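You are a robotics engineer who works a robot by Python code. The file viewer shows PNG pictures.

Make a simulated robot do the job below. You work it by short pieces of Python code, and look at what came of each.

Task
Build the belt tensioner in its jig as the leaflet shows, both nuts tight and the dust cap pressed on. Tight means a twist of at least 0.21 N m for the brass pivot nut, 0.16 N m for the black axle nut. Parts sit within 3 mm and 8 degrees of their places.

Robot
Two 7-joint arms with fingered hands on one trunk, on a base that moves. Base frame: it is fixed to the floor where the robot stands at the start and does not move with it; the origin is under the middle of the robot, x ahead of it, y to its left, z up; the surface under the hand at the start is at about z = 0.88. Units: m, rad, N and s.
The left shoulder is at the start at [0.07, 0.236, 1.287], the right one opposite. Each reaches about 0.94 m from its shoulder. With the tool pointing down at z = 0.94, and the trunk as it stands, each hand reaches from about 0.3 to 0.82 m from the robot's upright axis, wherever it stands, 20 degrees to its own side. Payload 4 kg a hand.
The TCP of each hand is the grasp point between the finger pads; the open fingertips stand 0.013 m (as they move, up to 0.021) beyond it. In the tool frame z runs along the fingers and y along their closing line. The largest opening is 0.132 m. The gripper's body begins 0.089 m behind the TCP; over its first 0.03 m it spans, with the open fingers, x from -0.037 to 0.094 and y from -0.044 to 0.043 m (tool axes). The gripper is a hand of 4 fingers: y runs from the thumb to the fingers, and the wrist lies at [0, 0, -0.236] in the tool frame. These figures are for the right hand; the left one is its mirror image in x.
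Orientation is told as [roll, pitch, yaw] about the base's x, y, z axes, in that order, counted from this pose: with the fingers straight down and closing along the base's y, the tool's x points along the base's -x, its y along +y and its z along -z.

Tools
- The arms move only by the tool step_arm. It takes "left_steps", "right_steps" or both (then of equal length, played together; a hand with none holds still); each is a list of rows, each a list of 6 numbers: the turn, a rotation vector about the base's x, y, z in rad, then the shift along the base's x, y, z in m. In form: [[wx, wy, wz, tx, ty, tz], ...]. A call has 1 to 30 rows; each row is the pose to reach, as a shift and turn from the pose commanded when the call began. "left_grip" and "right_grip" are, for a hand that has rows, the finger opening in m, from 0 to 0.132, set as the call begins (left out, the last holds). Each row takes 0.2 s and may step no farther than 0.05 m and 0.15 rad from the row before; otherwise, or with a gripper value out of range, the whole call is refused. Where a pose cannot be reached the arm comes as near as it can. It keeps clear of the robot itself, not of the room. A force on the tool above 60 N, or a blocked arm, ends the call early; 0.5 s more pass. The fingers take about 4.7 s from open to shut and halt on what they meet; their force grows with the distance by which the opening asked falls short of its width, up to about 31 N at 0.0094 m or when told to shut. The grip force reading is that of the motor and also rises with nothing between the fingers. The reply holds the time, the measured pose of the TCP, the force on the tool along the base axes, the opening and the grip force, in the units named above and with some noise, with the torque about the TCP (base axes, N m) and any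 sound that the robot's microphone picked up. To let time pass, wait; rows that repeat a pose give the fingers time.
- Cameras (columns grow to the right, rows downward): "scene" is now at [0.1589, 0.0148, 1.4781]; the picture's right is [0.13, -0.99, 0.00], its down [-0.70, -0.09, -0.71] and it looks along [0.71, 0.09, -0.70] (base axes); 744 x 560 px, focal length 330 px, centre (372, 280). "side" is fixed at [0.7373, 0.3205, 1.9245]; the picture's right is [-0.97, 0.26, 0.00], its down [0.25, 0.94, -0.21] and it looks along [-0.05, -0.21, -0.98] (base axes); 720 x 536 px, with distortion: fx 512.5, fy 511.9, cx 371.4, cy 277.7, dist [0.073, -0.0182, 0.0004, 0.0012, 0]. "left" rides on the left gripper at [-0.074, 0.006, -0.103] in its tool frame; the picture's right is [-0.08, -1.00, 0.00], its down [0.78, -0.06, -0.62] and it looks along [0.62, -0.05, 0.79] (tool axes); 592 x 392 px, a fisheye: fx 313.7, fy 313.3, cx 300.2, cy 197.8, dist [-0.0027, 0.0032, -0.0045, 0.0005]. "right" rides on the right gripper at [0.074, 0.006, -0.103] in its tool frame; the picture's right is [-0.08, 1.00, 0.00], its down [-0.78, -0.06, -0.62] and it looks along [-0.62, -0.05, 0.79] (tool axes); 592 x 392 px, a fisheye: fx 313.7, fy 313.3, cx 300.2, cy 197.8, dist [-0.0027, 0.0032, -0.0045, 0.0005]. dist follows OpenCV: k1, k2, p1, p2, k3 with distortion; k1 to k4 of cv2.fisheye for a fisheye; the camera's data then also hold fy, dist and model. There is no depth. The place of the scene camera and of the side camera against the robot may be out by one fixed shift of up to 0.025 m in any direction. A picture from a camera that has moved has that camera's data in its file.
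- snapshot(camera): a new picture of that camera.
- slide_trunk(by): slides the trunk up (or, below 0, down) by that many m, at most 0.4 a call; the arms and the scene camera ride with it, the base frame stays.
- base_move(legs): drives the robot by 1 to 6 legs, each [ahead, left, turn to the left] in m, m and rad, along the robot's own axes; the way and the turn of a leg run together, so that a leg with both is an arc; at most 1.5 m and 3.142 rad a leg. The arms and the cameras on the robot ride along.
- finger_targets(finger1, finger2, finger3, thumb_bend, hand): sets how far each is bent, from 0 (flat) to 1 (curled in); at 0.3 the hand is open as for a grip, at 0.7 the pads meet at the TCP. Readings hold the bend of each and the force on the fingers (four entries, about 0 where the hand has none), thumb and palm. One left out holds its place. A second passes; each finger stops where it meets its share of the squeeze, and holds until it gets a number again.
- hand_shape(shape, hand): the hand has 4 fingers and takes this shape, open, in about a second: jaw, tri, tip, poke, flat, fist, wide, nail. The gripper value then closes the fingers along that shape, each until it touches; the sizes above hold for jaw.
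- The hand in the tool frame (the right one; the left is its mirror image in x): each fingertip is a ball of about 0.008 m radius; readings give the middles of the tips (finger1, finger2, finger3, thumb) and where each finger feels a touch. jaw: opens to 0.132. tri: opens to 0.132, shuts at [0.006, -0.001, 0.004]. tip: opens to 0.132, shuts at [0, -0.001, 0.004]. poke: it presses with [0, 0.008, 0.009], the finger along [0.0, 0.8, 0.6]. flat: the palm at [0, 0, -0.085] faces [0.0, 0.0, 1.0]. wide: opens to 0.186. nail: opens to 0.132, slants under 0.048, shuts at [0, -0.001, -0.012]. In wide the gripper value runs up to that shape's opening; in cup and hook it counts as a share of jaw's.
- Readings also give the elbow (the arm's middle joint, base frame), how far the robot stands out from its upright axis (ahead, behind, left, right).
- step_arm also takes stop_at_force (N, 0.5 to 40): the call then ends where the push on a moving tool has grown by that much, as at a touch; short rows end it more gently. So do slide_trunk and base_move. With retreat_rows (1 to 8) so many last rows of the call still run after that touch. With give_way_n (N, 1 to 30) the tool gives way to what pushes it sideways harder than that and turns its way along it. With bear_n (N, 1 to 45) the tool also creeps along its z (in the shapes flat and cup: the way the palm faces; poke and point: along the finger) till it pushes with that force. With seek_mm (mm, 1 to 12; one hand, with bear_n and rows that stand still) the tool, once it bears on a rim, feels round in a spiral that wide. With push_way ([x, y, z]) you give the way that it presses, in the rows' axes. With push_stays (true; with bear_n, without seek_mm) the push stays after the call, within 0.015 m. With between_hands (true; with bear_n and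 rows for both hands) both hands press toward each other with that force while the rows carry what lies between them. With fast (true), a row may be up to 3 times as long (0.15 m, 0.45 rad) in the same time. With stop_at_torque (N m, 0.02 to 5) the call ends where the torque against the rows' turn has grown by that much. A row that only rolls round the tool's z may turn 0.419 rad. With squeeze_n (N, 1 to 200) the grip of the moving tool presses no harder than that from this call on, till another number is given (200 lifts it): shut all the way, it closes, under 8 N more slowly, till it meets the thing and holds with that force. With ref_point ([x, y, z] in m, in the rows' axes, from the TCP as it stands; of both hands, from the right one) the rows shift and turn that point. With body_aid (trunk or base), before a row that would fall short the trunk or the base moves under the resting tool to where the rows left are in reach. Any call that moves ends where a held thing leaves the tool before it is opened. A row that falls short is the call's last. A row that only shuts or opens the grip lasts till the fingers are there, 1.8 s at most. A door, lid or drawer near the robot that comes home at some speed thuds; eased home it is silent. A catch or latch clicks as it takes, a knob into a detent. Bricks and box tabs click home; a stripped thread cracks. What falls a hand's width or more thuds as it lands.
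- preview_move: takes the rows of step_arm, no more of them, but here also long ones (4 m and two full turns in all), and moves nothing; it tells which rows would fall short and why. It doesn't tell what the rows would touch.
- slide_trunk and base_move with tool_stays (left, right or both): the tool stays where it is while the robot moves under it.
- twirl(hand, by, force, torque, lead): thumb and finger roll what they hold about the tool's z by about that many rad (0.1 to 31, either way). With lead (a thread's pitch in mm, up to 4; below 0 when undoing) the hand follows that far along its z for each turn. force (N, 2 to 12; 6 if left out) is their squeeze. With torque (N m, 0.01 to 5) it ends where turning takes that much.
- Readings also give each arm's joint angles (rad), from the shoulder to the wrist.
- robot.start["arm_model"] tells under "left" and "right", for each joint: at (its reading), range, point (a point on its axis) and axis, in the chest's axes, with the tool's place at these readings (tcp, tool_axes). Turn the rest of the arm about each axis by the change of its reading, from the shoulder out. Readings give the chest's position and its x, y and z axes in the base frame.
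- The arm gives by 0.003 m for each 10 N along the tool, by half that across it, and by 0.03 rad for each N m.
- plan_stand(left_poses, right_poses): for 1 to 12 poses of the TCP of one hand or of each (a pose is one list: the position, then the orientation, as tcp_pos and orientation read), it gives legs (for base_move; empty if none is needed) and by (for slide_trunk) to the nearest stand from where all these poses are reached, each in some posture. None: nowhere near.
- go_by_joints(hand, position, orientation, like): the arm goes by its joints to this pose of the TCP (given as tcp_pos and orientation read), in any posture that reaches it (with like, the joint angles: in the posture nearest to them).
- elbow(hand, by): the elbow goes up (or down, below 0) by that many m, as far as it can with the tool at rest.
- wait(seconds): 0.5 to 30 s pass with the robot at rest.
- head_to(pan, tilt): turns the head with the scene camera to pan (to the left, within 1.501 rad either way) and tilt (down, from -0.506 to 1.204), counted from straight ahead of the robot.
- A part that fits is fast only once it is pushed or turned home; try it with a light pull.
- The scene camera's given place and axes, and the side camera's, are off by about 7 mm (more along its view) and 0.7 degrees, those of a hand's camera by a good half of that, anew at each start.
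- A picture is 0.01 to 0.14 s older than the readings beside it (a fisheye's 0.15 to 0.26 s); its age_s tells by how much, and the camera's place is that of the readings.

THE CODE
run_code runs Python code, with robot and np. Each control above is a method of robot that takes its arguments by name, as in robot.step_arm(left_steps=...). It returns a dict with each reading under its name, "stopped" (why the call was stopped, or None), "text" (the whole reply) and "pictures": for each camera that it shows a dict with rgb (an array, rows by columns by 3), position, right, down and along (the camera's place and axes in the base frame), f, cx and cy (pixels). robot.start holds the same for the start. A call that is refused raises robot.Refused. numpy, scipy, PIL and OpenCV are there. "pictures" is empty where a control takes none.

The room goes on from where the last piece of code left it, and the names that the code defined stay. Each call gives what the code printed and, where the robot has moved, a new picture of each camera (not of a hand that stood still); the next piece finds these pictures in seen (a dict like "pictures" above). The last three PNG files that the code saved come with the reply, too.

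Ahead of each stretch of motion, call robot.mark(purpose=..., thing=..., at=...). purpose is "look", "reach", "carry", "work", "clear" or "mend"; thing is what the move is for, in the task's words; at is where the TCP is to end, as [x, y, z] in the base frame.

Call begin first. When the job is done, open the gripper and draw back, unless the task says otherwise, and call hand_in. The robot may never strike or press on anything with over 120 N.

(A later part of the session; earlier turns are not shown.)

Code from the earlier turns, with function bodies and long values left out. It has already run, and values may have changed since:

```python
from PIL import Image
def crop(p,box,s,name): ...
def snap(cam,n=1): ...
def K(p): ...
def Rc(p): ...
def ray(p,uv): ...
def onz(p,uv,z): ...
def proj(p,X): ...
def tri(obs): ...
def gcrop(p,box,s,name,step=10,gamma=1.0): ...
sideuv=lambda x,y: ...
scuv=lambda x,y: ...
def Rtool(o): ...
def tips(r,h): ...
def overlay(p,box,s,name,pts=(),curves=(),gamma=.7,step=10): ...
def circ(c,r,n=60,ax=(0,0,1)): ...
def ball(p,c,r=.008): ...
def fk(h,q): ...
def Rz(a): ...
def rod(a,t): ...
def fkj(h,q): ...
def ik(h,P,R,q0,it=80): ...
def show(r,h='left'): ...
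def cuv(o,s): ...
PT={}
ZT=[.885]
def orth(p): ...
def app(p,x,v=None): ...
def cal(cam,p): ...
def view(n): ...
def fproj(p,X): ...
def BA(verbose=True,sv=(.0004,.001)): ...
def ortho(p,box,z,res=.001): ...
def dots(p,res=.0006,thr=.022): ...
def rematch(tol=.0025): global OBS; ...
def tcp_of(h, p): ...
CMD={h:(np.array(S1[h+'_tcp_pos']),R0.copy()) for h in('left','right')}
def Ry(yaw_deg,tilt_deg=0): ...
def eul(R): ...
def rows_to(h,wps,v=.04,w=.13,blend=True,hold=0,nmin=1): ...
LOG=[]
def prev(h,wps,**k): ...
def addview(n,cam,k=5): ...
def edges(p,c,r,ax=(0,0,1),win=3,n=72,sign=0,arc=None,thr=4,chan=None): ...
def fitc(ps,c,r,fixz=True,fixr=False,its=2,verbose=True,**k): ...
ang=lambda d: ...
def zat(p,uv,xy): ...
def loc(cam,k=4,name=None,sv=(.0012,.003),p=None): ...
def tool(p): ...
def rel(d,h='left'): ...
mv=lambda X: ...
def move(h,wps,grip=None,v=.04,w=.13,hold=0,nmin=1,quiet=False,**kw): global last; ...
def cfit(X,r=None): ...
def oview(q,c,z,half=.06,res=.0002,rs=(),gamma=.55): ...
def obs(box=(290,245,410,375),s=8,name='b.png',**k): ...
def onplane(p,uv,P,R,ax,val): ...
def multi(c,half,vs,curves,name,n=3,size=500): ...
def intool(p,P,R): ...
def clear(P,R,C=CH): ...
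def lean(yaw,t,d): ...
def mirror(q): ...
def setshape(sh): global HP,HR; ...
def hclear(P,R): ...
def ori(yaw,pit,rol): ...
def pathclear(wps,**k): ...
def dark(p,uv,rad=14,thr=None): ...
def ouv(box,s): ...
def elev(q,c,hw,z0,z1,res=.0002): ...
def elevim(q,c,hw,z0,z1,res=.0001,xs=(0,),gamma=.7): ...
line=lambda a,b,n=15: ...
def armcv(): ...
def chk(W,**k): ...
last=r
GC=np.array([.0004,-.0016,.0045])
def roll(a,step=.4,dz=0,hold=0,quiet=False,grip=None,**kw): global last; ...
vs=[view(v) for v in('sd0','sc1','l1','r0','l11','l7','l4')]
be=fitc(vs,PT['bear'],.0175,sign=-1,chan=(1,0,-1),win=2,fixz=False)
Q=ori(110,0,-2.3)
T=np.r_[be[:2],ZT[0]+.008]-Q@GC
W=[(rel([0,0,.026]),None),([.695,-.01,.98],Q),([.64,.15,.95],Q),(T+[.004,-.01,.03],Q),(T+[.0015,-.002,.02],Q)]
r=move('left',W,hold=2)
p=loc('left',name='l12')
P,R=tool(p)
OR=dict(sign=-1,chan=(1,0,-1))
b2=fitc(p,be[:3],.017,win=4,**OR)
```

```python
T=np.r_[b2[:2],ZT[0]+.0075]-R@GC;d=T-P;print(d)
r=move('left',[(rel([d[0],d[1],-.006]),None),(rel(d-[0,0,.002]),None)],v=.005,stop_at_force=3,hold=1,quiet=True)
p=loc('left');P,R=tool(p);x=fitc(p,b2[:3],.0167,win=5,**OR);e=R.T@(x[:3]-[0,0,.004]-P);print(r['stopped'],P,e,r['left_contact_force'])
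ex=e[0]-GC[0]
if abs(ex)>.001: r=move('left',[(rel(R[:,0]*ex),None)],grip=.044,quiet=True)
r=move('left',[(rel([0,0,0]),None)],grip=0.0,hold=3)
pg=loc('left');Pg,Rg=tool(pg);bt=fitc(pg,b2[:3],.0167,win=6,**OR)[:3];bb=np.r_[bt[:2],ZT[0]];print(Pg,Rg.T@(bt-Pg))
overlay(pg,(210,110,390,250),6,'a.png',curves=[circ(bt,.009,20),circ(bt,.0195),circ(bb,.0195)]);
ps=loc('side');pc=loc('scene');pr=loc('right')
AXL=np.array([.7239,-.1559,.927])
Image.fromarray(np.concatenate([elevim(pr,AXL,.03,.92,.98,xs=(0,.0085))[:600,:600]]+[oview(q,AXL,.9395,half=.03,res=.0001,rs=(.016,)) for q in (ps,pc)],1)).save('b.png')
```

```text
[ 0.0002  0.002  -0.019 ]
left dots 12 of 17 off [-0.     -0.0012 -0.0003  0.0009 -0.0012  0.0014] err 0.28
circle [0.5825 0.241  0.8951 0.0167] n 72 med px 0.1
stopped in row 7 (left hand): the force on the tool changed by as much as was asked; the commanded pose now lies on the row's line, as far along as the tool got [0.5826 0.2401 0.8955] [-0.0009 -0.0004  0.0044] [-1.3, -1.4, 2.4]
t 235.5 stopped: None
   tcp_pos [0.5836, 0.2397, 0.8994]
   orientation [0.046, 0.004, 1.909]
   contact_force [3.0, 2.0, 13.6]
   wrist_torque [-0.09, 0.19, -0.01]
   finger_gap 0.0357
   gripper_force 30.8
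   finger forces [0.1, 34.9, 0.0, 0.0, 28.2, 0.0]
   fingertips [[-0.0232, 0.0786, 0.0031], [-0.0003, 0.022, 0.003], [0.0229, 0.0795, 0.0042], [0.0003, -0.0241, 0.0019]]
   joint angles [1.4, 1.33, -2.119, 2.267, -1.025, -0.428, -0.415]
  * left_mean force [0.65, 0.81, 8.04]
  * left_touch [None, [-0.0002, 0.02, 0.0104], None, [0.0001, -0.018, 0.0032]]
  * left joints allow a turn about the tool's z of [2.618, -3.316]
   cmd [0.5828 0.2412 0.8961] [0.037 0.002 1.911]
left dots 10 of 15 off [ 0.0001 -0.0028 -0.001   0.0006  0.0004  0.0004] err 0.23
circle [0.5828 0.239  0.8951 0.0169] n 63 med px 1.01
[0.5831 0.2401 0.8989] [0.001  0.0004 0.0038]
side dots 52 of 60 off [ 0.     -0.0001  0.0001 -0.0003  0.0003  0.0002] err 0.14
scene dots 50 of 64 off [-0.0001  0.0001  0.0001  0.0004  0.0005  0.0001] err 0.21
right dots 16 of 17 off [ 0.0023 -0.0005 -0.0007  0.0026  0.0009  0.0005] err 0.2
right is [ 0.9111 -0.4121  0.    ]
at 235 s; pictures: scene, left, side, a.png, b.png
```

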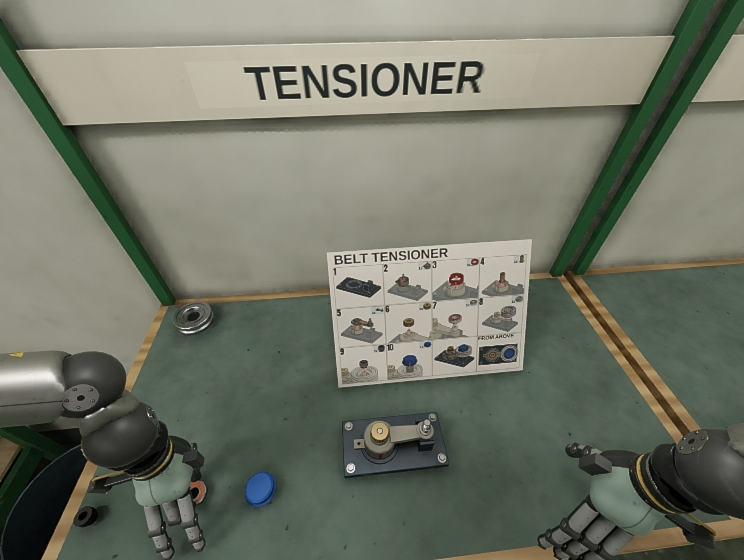

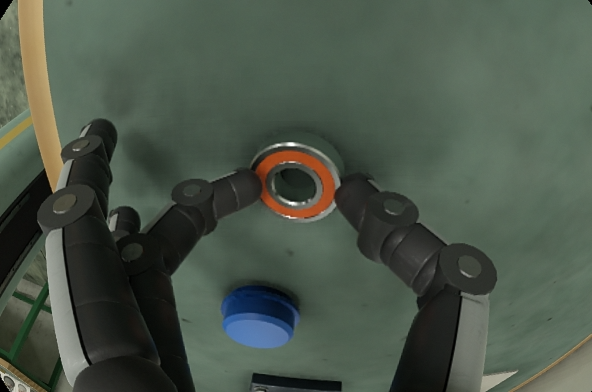

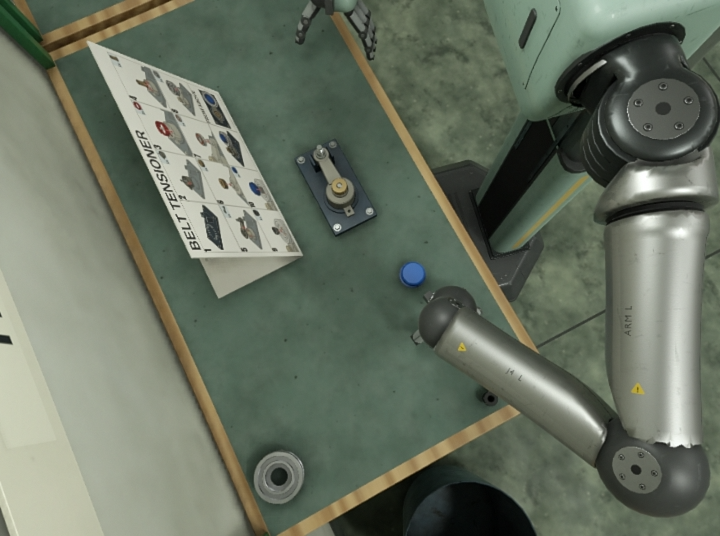

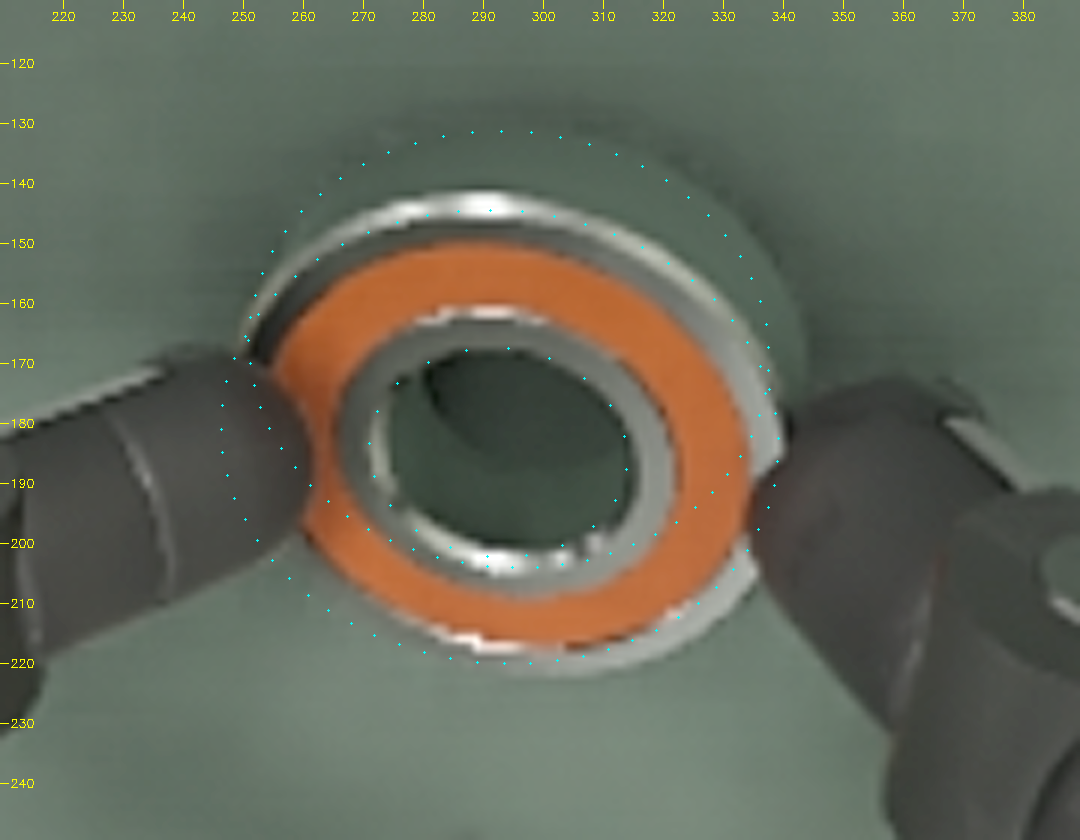

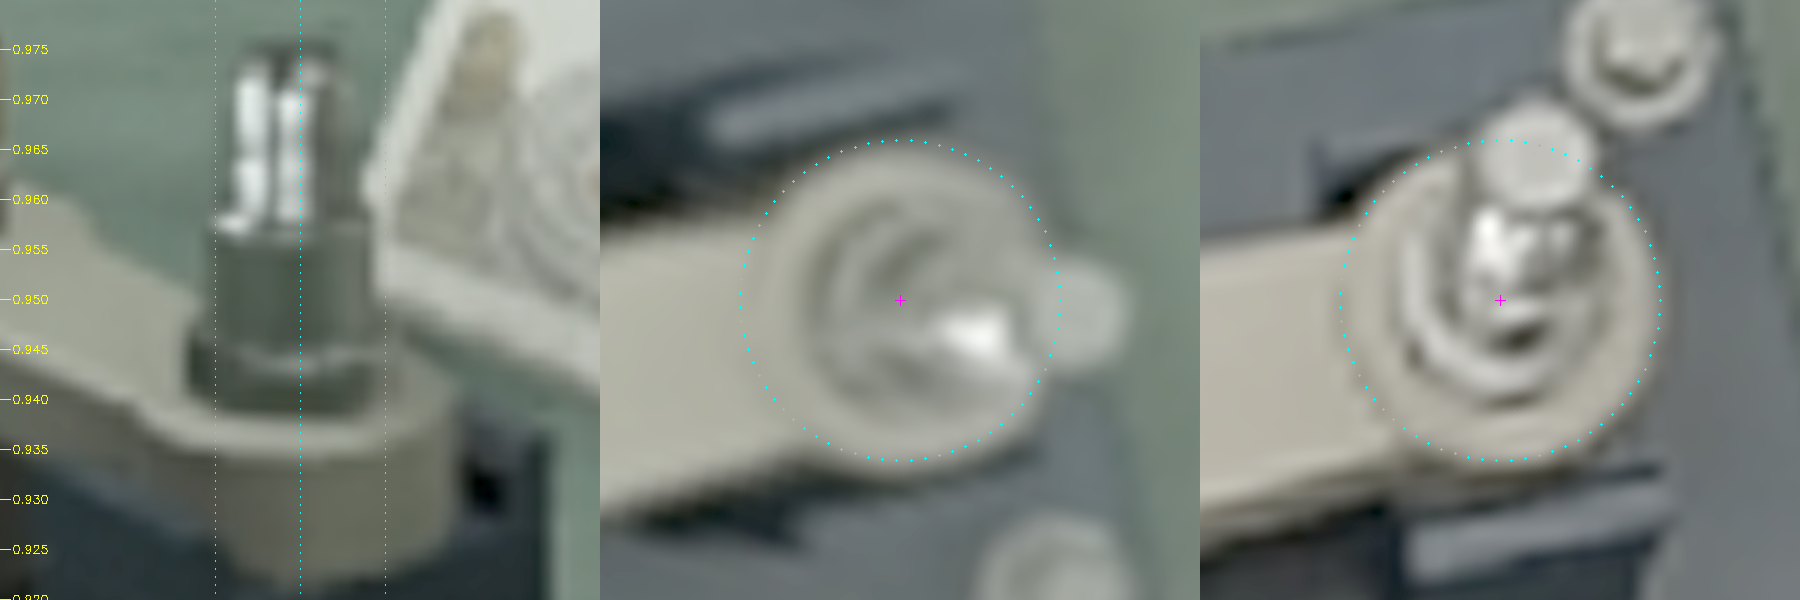

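```python
robot.mark(purpose='mend',thing='bearing of the tensioner',at=list(CMD['left'][0]))
r=move('left',[(rel([0,0,0]),None)],grip=.044,hold=4)
p=loc('left');P,R=tool(p);x=fitc(p,b2[:3],.0167,win=6,**OR);e=R.T@(x[:3]-[0,0,.004]-P);print(P,eul(R),e)
overlay(p,(210,110,390,250),6,'a.png',curves=[circ(x[:3],.0195),circ(np.r_[x[:2],ZT[0]],.0195)]+[ball(p,P+R@(np.array(t)+[0.0004,-.0012,0])) for t in r['left_fingertips']]);
for l in LOG[-4:-1]: print(l['left_tcp_pos'],l['left_contact_force'],l['left_finger forces'],l['left_fingertips'][1::2],l.get('left_touch'))
```

```text
t 238.6 stopped: None
   tcp_pos [0.5835, 0.2406, 0.9011]
   orientation [0.052, 0.001, 1.91]
   contact_force [-0.4, 0.3, 0.9]
   wrist_torque [-0.01, -0.01, 0.0]
   finger_gap 0.0425
   gripper_force 0.0
   finger forces [0.0, 0.0, 0.0, 0.0, 0.1, 0.0]
   fingertips [[-0.0229, 0.102, -0.0123], [-0.0009, 0.0303, 0.0056], [0.0235, 0.1009, -0.0104], [0.0008, -0.0308, 0.0037]]
   joint angles [1.401, 1.332, -2.114, 2.269, -1.033, -0.417, -0.412]
  * left_mean force [0.02, 0.14, 0.61]
  * left joints allow a turn about the tool's z of [2.618, -3.316]
   cmd [0.5828 0.2412 0.8961] [0.037 0.002 1.911]
left dots 11 of 17 off [-0.0007 -0.0019 -0.0005  0.0006 -0.0006  0.0006] err 0.26
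circle [0.5828 0.241  0.8951 0.0167] n 72 med px 0.11
[0.5831 0.2406 0.9002] [0.0516 0.0033 1.9071] [-0.0005 -0.0003  0.0091]
[0.5832, 0.24, 0.8961] [-1.3, -1.4, 2.4] [0.1, 0.0, 0.0, 0.0, 2.1, 0.0] [[-0.0001, 0.0318, 0.005], [0.0002, -0.0334, 0.0041]] [None, None, None, [-0.0011, -0.0382, 0.0138]]
[0.583, 0.2415, 0.8944] [-0.5, 0.4, -0.9] [0.0, 4.8, 0.1, 0.0, 4.9, 0.0] [[0.0004, 0.0244, 0.0025], [-0.0004, -0.0287, 0.0029]] [None, [-0.0007, 0.0191, 0.0051], None, [-0.0003, -0.0206, 0.0038]]
[0.5836, 0.2397, 0.8994] [3.0, 2.0, 13.6] [0.1, 34.9, 0.0, 0.0, 28.2, 0.0] [[-0.0003, 0.022, 0.003], [0.0003, -0.0241, 0.0019]] [None, [-0.0002, 0.02, 0.0104], None, [0.0001, -0.018, 0.0032]]
at 239 s; pictures: scene, left, side, a.png
```

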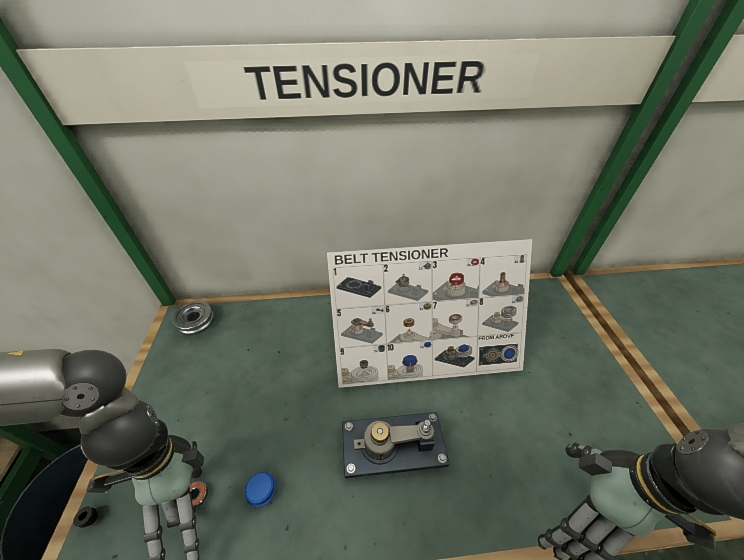

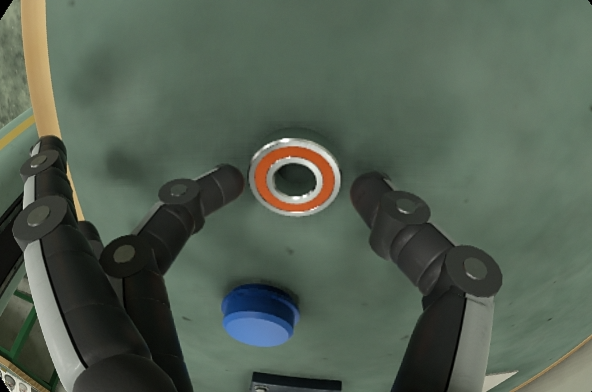

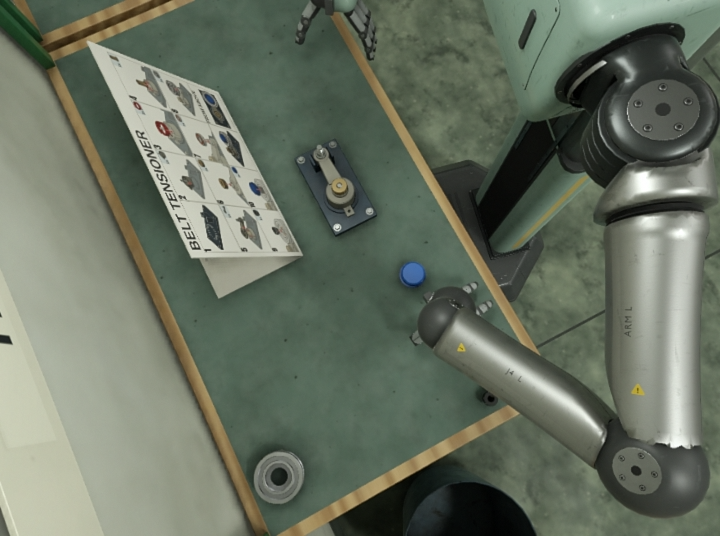

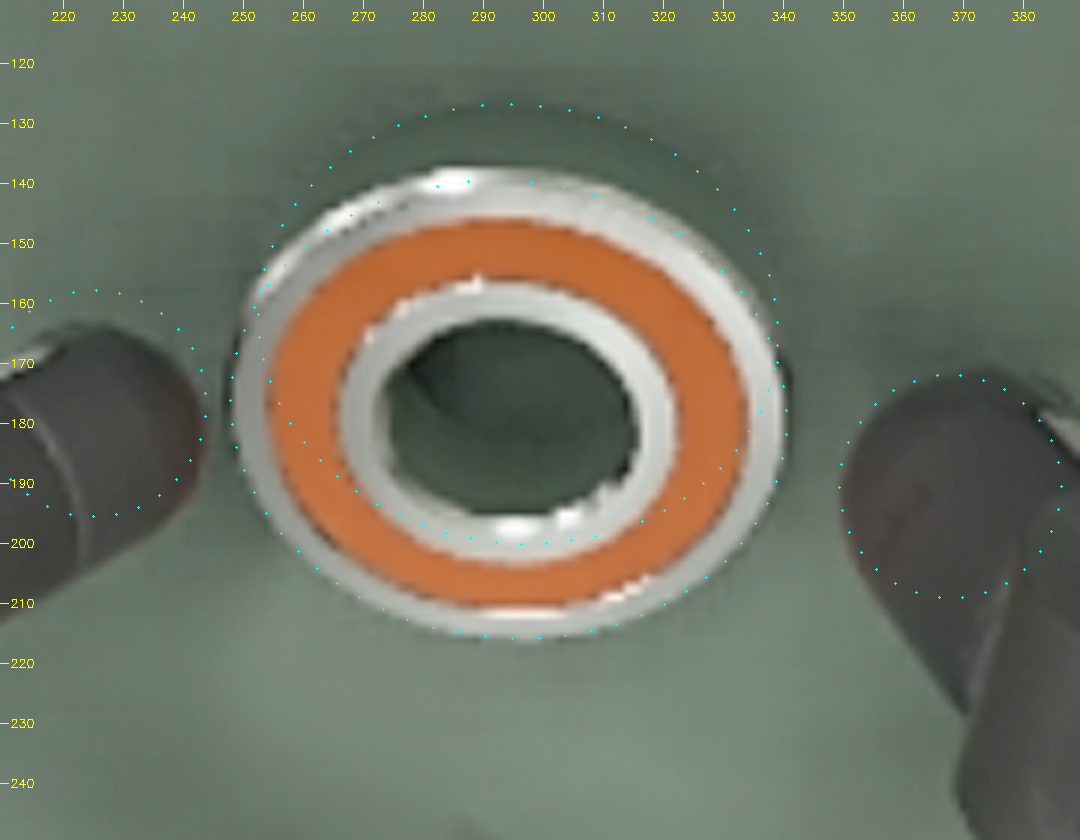

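```python
CMD['left']=(np.array(r['left_tcp_pos']),Rtool(r['left_orientation']))
Q=ori(109.4,0,.5);T=np.r_[x[:2],ZT[0]+.005]-Q@GC;d=T-P;print(d)
r=move('left',[(rel([d[0],d[1],-.001]),Q),(rel([d[0],d[1],-.011]),Q)],v=.002,stop_at_force=4)
assert r['stopped']
r=move('left',[(rel([0,0,-.0005]),None)],grip=.0345,hold=5)
pg=loc('left');Pg,Rg=tool(pg);bt=fitc(pg,b2[:3],.0167,win=6,**OR)[:3];bb=np.r_[bt[:2],ZT[0]];print(Pg,Rg.T@(bt-Pg))
overlay(pg,(210,110,390,250),6,'a.png',curves=[circ(bt,.009,20),circ(bt,.0195),circ(bb,.0195)]);
```

```text
[-0.002   0.0002 -0.0072]
t 239.9 stopped: stopped in row 4 (left hand): the force on the tool changed by as much as was asked; the commanded pose now lies on the row's line, as far along as the tool got
   tcp_pos [0.5818, 0.243, 0.8946]
   orientation [-0.017, -0.001, 1.909]
   contact_force [0.2, 0.1, -0.4]
   wrist_torque [-0.02, 0.01, 0.01]
   finger_gap 0.0442
   gripper_force 0.0
   finger forces [0.0, 0.0, 0.1, 0.0, 0.0, 0.1]
   fingertips [[-0.0229, 0.102, -0.0123], [0.0001, 0.0306, 0.0052], [0.0235, 0.1009, -0.0104], [0.0008, -0.0308, 0.0037]]
   joint angles [1.367, 1.353, -2.129, 2.302, -0.974, -0.531, -0.435]
  * left joints allow a turn about the tool's z of [2.618, -3.316]
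   cmd [0.5818 0.243  0.8946] [-0.017 -0.001  1.909]
t 241.9 stopped: None
   tcp_pos [0.5816, 0.2426, 0.8942]
   orientation [-0.017, -0.001, 1.909]
   contact_force [1.1, -0.6, 1.1]
   wrist_torque [0.02, 0.03, -0.03]
   finger_gap 0.0362
   gripper_force 6.5
   finger forces [0.0, 6.5, 0.0, 0.0, 6.2, 0.0]
   fingertips [[-0.0227, 0.0792, 0.0029], [0.0003, 0.0259, 0.0044], [0.0231, 0.0891, -0.0006], [-0.0003, -0.0271, 0.0029]]
   joint angles [1.365, 1.351, -2.129, 2.3, -0.972, -0.531, -0.435]
  * left_mean force [0.22, 0.2, 0.51]
  * left_touch [None, [0.0001, 0.0196, 0.0059], None, [-0.0003, -0.0202, 0.003]]
  * left joints allow a turn about the tool's z of [2.618, -3.316]
   cmd [0.5818 0.243  0.8941] [-0.017 -0.001  1.909]
left dots 10 of 13 off [-0.     -0.0009 -0.0004  0.0011  0.0003  0.0015] err 0.25
circle [0.5821 0.2405 0.8951 0.0167] n 72 med px 0.16
[0.5802 0.2418 0.8942] [ 0.0018 -0.0013 -0.0009]
at 242 s; pictures: scene, left, side, a.png
```

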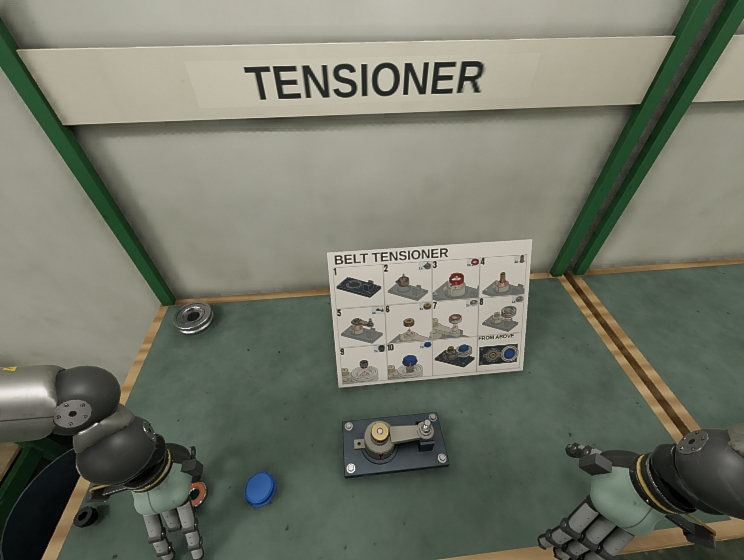

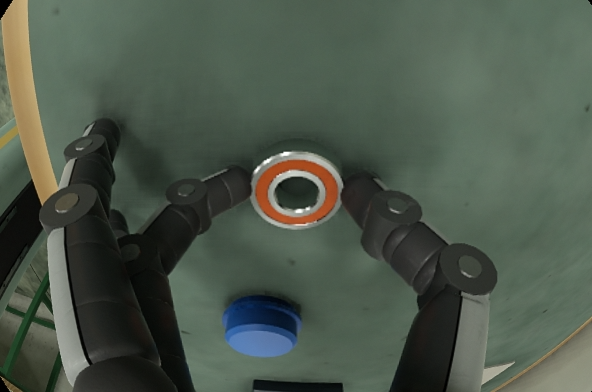

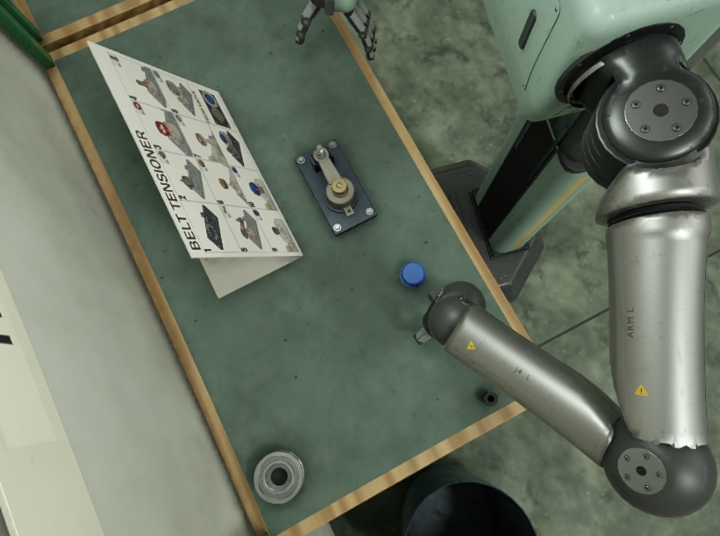

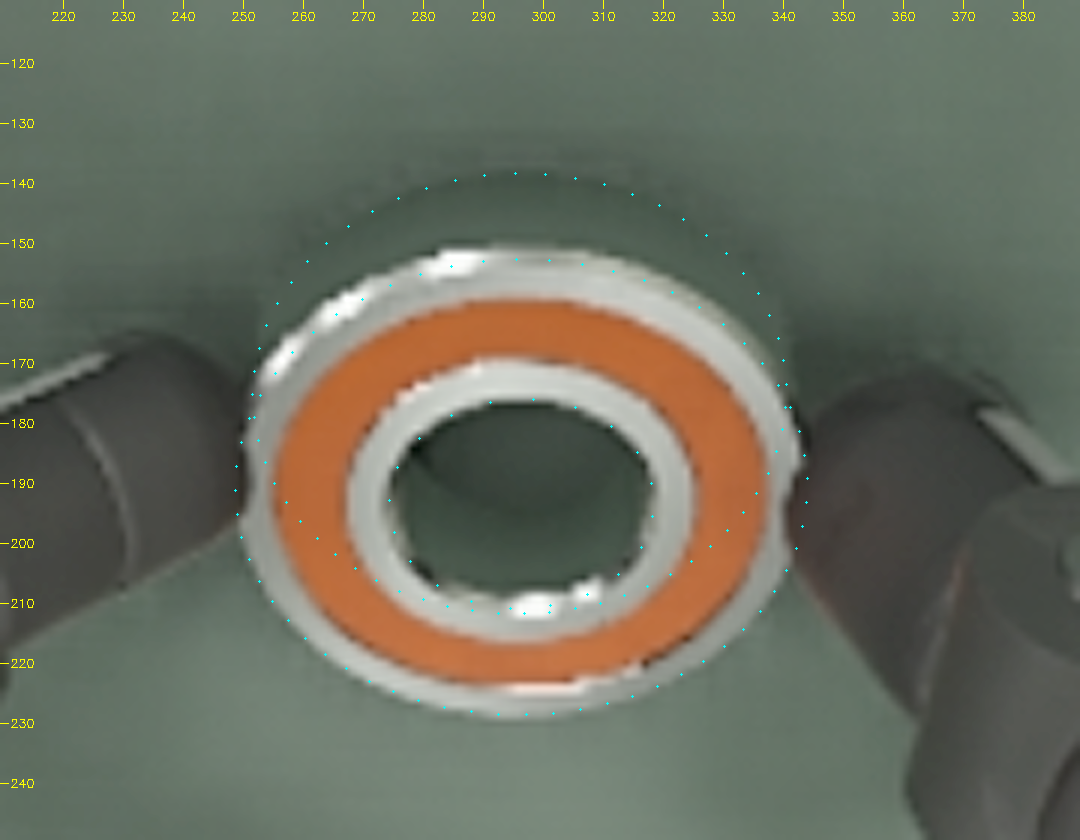

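```python
r=move('left',[(rel([0,0,0]),None)],grip=.0315,hold=1,quiet=True);print(r['left_finger forces'],r['left_touch'],r['left_tcp_pos'],r['left_contact_force'])
pg=loc('left');Pg,Rg=tool(pg);bt=fitc(pg,b2[:3],.0167,win=6,**OR)[:3];bb=np.r_[bt[:2],ZT[0]]
assert r['left_contact_force'][2]<5
robot.mark(purpose='carry',thing='bearing of the tensioner',at=[.723,-.156,.957])
r=move('left',[(rel([0,0,.006]),None)],nmin=3,hold=3)
p=loc('left');P,R=tool(p)
Image.fromarray(np.concatenate([overlay(pg,(230,120,370,245),6,None,curves=[circ(bt,.0167)]),overlay(p,(230,120,370,245),6,None,curves=[mv(circ(bt,.0167))])],1)).save('a.png')
```

```text
[0.0, 12.9, 0.1, 0.0, 12.5, 0.0] [None, [0.0002, 0.0197, 0.0053], None, [0.0002, -0.0204, 0.0029]] [0.5815, 0.2425, 0.8941] [-0.4, 0.5, 0.2]
left dots 10 of 14 off [-0.0001 -0.001  -0.0003  0.001  -0.0001  0.0015] err 0.21
circle [0.5817 0.2404 0.8951 0.0167] n 72 med px 0.11
t 244.2 stopped: None
   tcp_pos [0.5813, 0.2425, 0.8998]
   orientation [-0.017, -0.001, 1.909]
   contact_force [0.7, 0.4, -0.3]
   wrist_torque [0.0, -0.04, 0.0]
   finger_gap 0.0351
   gripper_force 11.6
   finger forces [0.0, 11.2, 0.1, 0.0, 11.3, 0.0]
   fingertips [[-0.0237, 0.0783, 0.004], [-0.0004, 0.0241, 0.0057], [0.0226, 0.083, 0.0016], [0.0001, -0.0267, 0.0033]]
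   joint angles [1.375, 1.36, -2.121, 2.314, -0.995, -0.525, -0.422]
  * left_mean force [0.3, -0.01, -0.72]
  * left_touch [None, [0.0001, 0.0195, 0.0052], None, [0.0003, -0.0191, 0.0026]]
  * left joints allow a turn about the tool's z of [2.618, -3.316]
   cmd [0.5818 0.243  0.9001] [-0.017 -0.001  1.909]
left dots 12 of 17 off [-0.001  -0.002  -0.0001  0.0002  0.0005  0.002 ] err 0.36
at 244 s; pictures: scene, left, side, a.png
```

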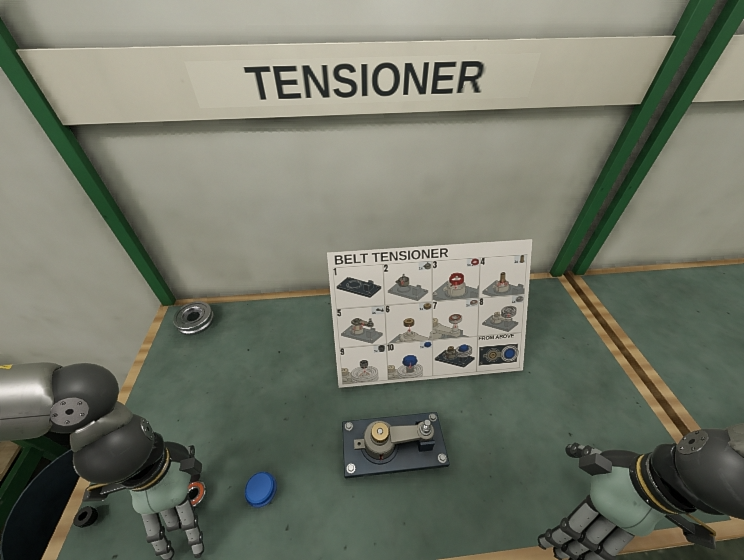

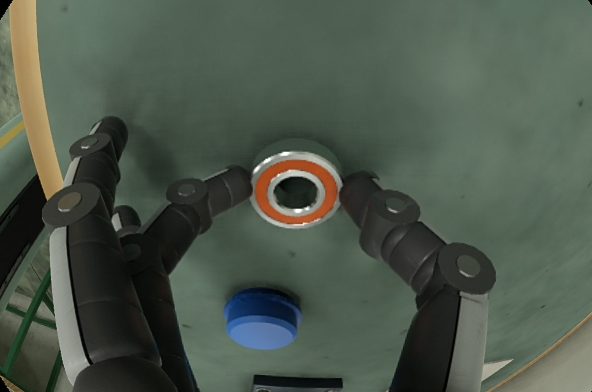

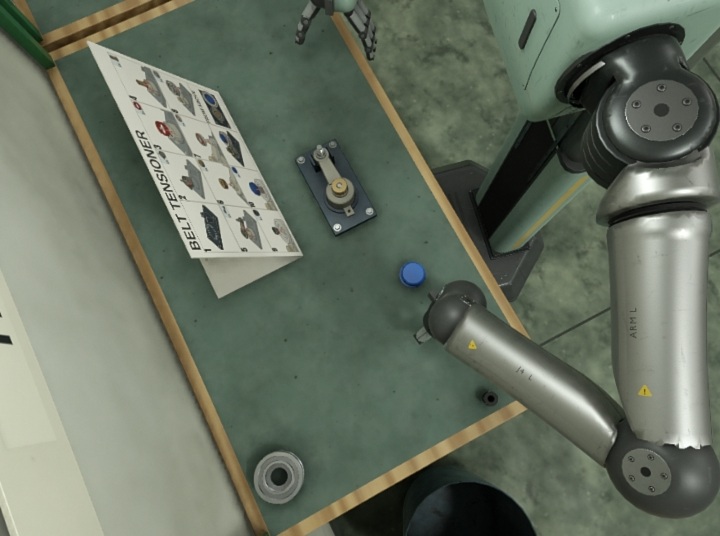

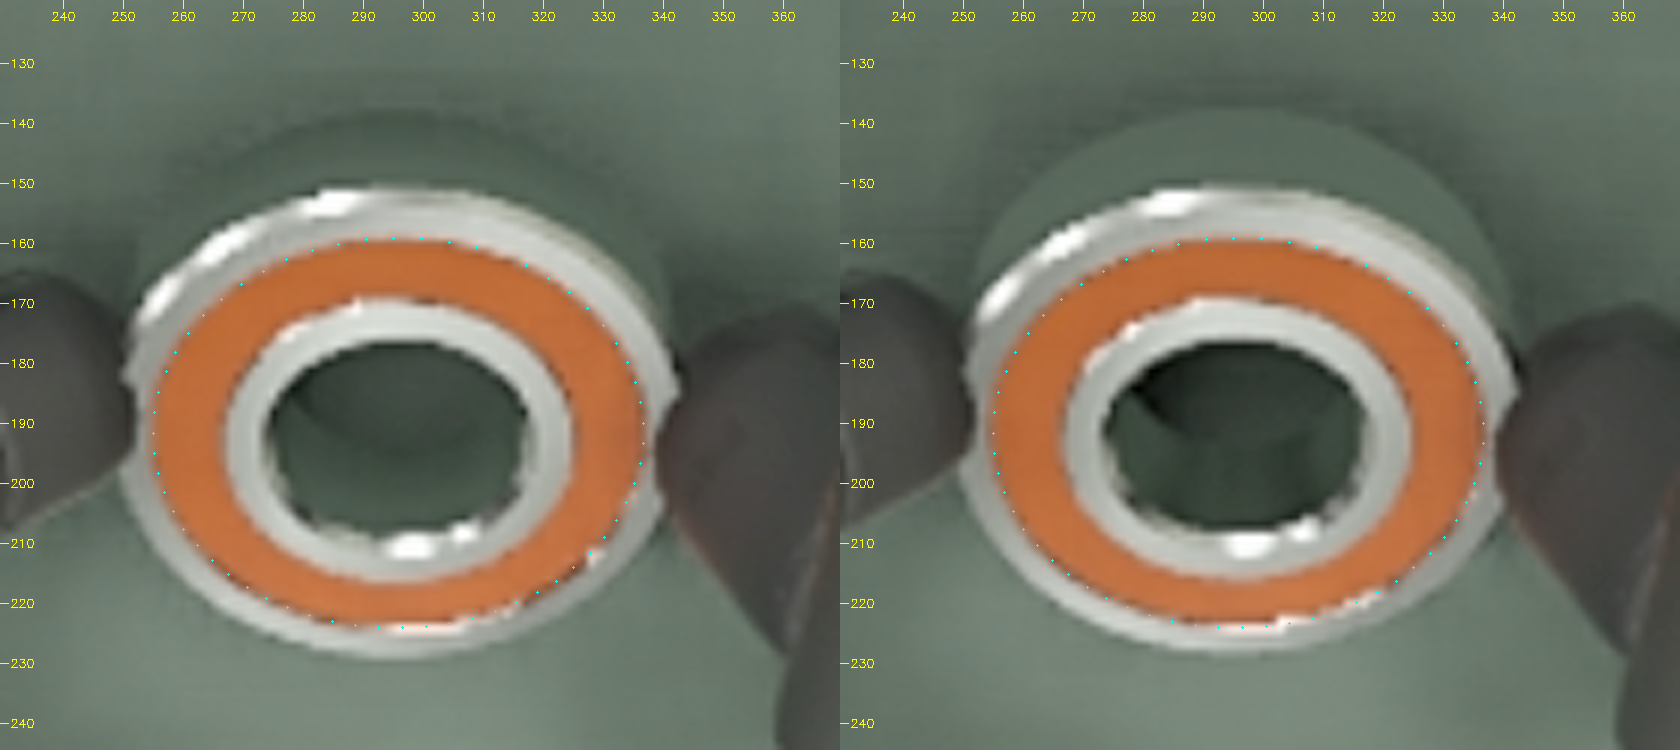

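```python
p=loc('left');P,R=tool(p);print(P,eul(R),mv(bt),mv(bb))
pr=loc('right')
Image.fromarray(p['rgb']).resize((1184,784)).save('a.png')
Image.fromarray(pr['rgb']).resize((1184,784)).save('b.png')
q=snap('scene',1);Image.fromarray(q['rgb']).save('c.png')
print(last['left_joint angles'])
```

```text
left dots 13 of 18 off [-0.001  -0.0021 -0.0001 -0.      0.0005  0.0018] err 0.38
[0.5802 0.2417 0.9001] [-0.0171  0.0007  1.9075] [0.5818 0.2403 0.9011] [0.5818 0.2403 0.8895]
right dots 16 of 18 off [ 0.0022 -0.0005 -0.0007  0.0021  0.0009  0.0012] err 0.13
[1.375, 1.36, -2.121, 2.314, -0.995, -0.525, -0.422]
at 244 s; pictures: a.png, b.png, c.png
```

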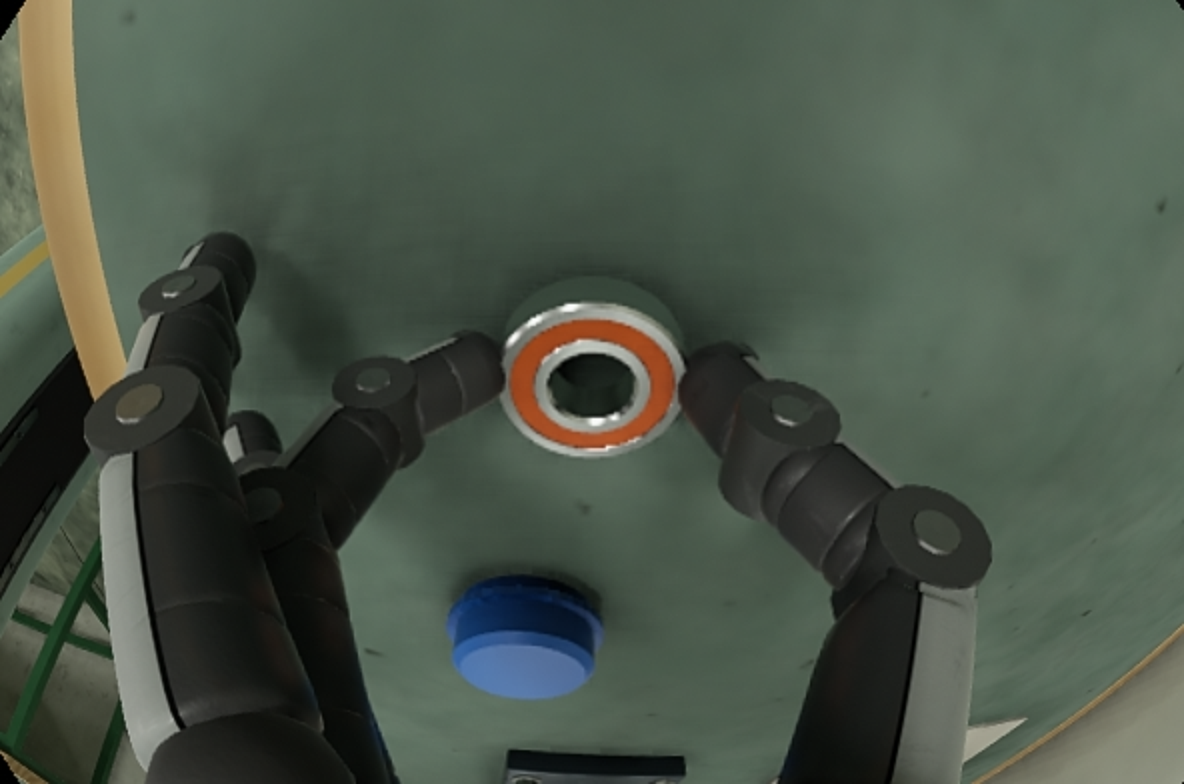

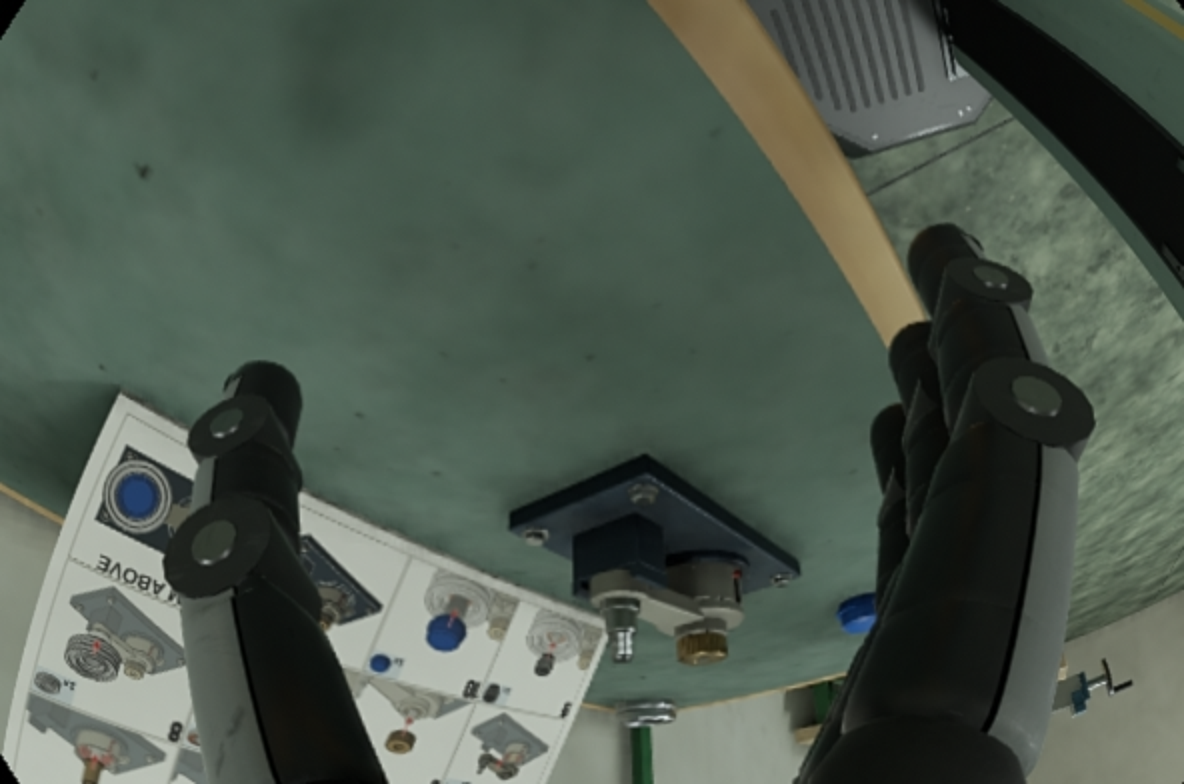

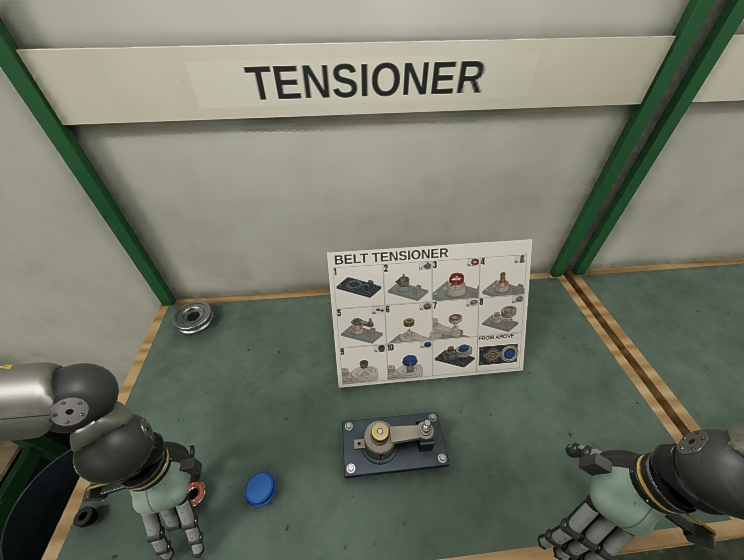

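```python
setshape('tip')
W=[([.590,.232,.945],None),([.625,.15,.975],None),([.685,-.02,1.0],None),([.7231,-.1522,.9925],None)]
chk(W);prev('left',W)
```

```text
13 leaflet 0.13 panel 0.379
13 every row is in reach
left fingertips at the last pose, as now bent (base frame): [[0.641, -0.157, 0.987], [0.699, -0.161, 0.987], [0.651, -0.202, 0.989], [0.747, -0.144, 0.99]]
at 244 s; pictures: scene, side
```

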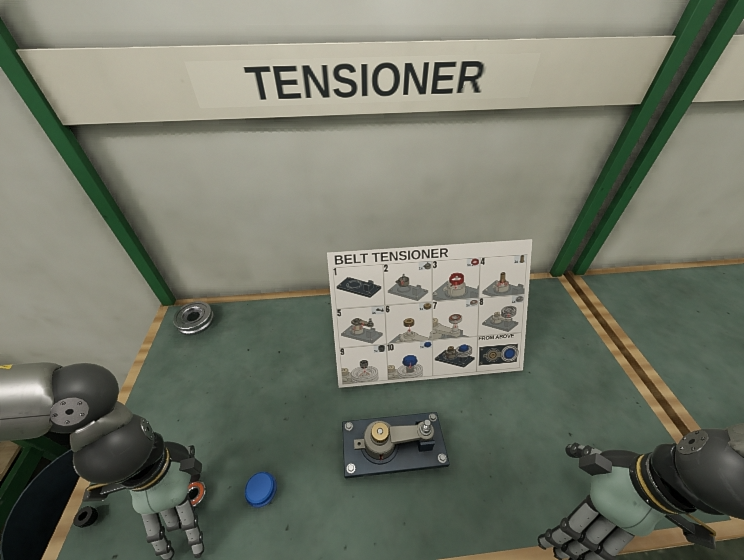

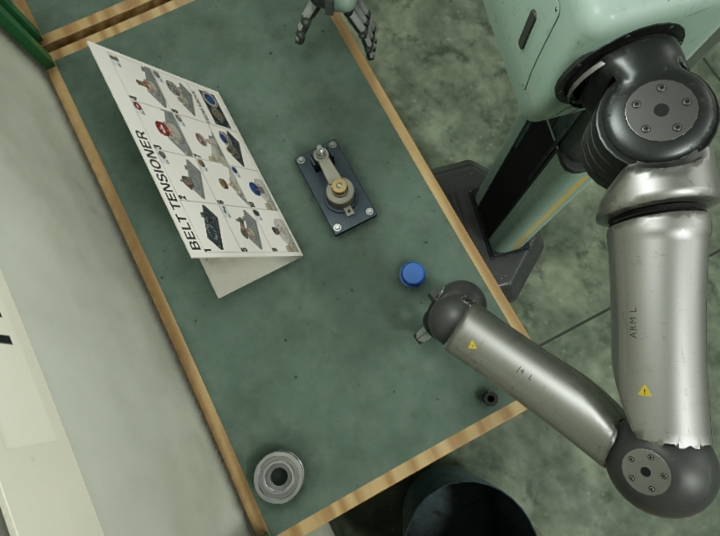

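```python
robot.mark(purpose='carry',thing='bearing',at=[.723,-.154,.957])
r=move('left',W,v=.03,hold=2)
p=loc('left');P,R=tool(p);pr=loc('right')
print(P,eul(R),mv(bt),mv(bb))
AX=np.array([.7232,-.1558,0])
fitc(p,mv(bt),.0167,**OR)
cs=[circ(mv(bt),.0195,48),circ(mv(bb),.0195,48),circ(AX+[0,0,.975],.006,24),circ(AX+[0,0,.9395],.016,48),circ(AX+[0,0,.9455],.0105,36)]
overlay(p,(220,90,380,250),6,'a.png',curves=cs)
obs((275,265,395,365),8,'b.png',curves=cs)
```

```text
t 248.8 stopped: None
   tcp_pos [0.7226, -0.1533, 0.9923]
   orientation [-0.021, 0.004, 1.909]
   contact_force [0.4, -0.2, 0.1]
   wrist_torque [0.03, -0.01, 0.01]
   finger_gap 0.0348
   gripper_force 11.6
   finger forces [0.0, 11.1, 0.0, 0.0, 11.0, 0.0]
   fingertips [[-0.0237, 0.0783, 0.004], [-0.0004, 0.0241, 0.0057], [0.0226, 0.083, 0.0016], [0.0001, -0.0267, 0.0033]]
   joint angles [1.651, 0.014, -1.916, 1.775, -1.223, -0.014, 0.515]
  * left_mean force [0.25, 0.01, -0.76]
  * left_touch [None, [-0.0007, 0.0202, 0.0057], None, [0.0002, -0.0183, 0.0028]]
  * left joints allow a turn about the tool's z of [3.84, -2.443]
   cmd [ 0.7231 -0.1522  0.9925] [-0.017 -0.001  1.909]
left dots 14 of 14 off [-0.0003 -0.0039 -0.0006  0.0002  0.0001  0.0019] err 0.4
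right dots 16 of 18 off [ 0.0003 -0.0008 -0.0002  0.0011  0.0001  0.0014] err 0.22
[ 0.7222 -0.1556  0.9922] [-0.0208  0.005   1.9067] [ 0.7238 -0.1569  0.9931] [ 0.7239 -0.1569  0.9816]
circle [ 0.7237 -0.1567  0.9931  0.0167] n 72 med px 0.13
at 249 s; pictures: scene, left, side, a.png, b.png
```

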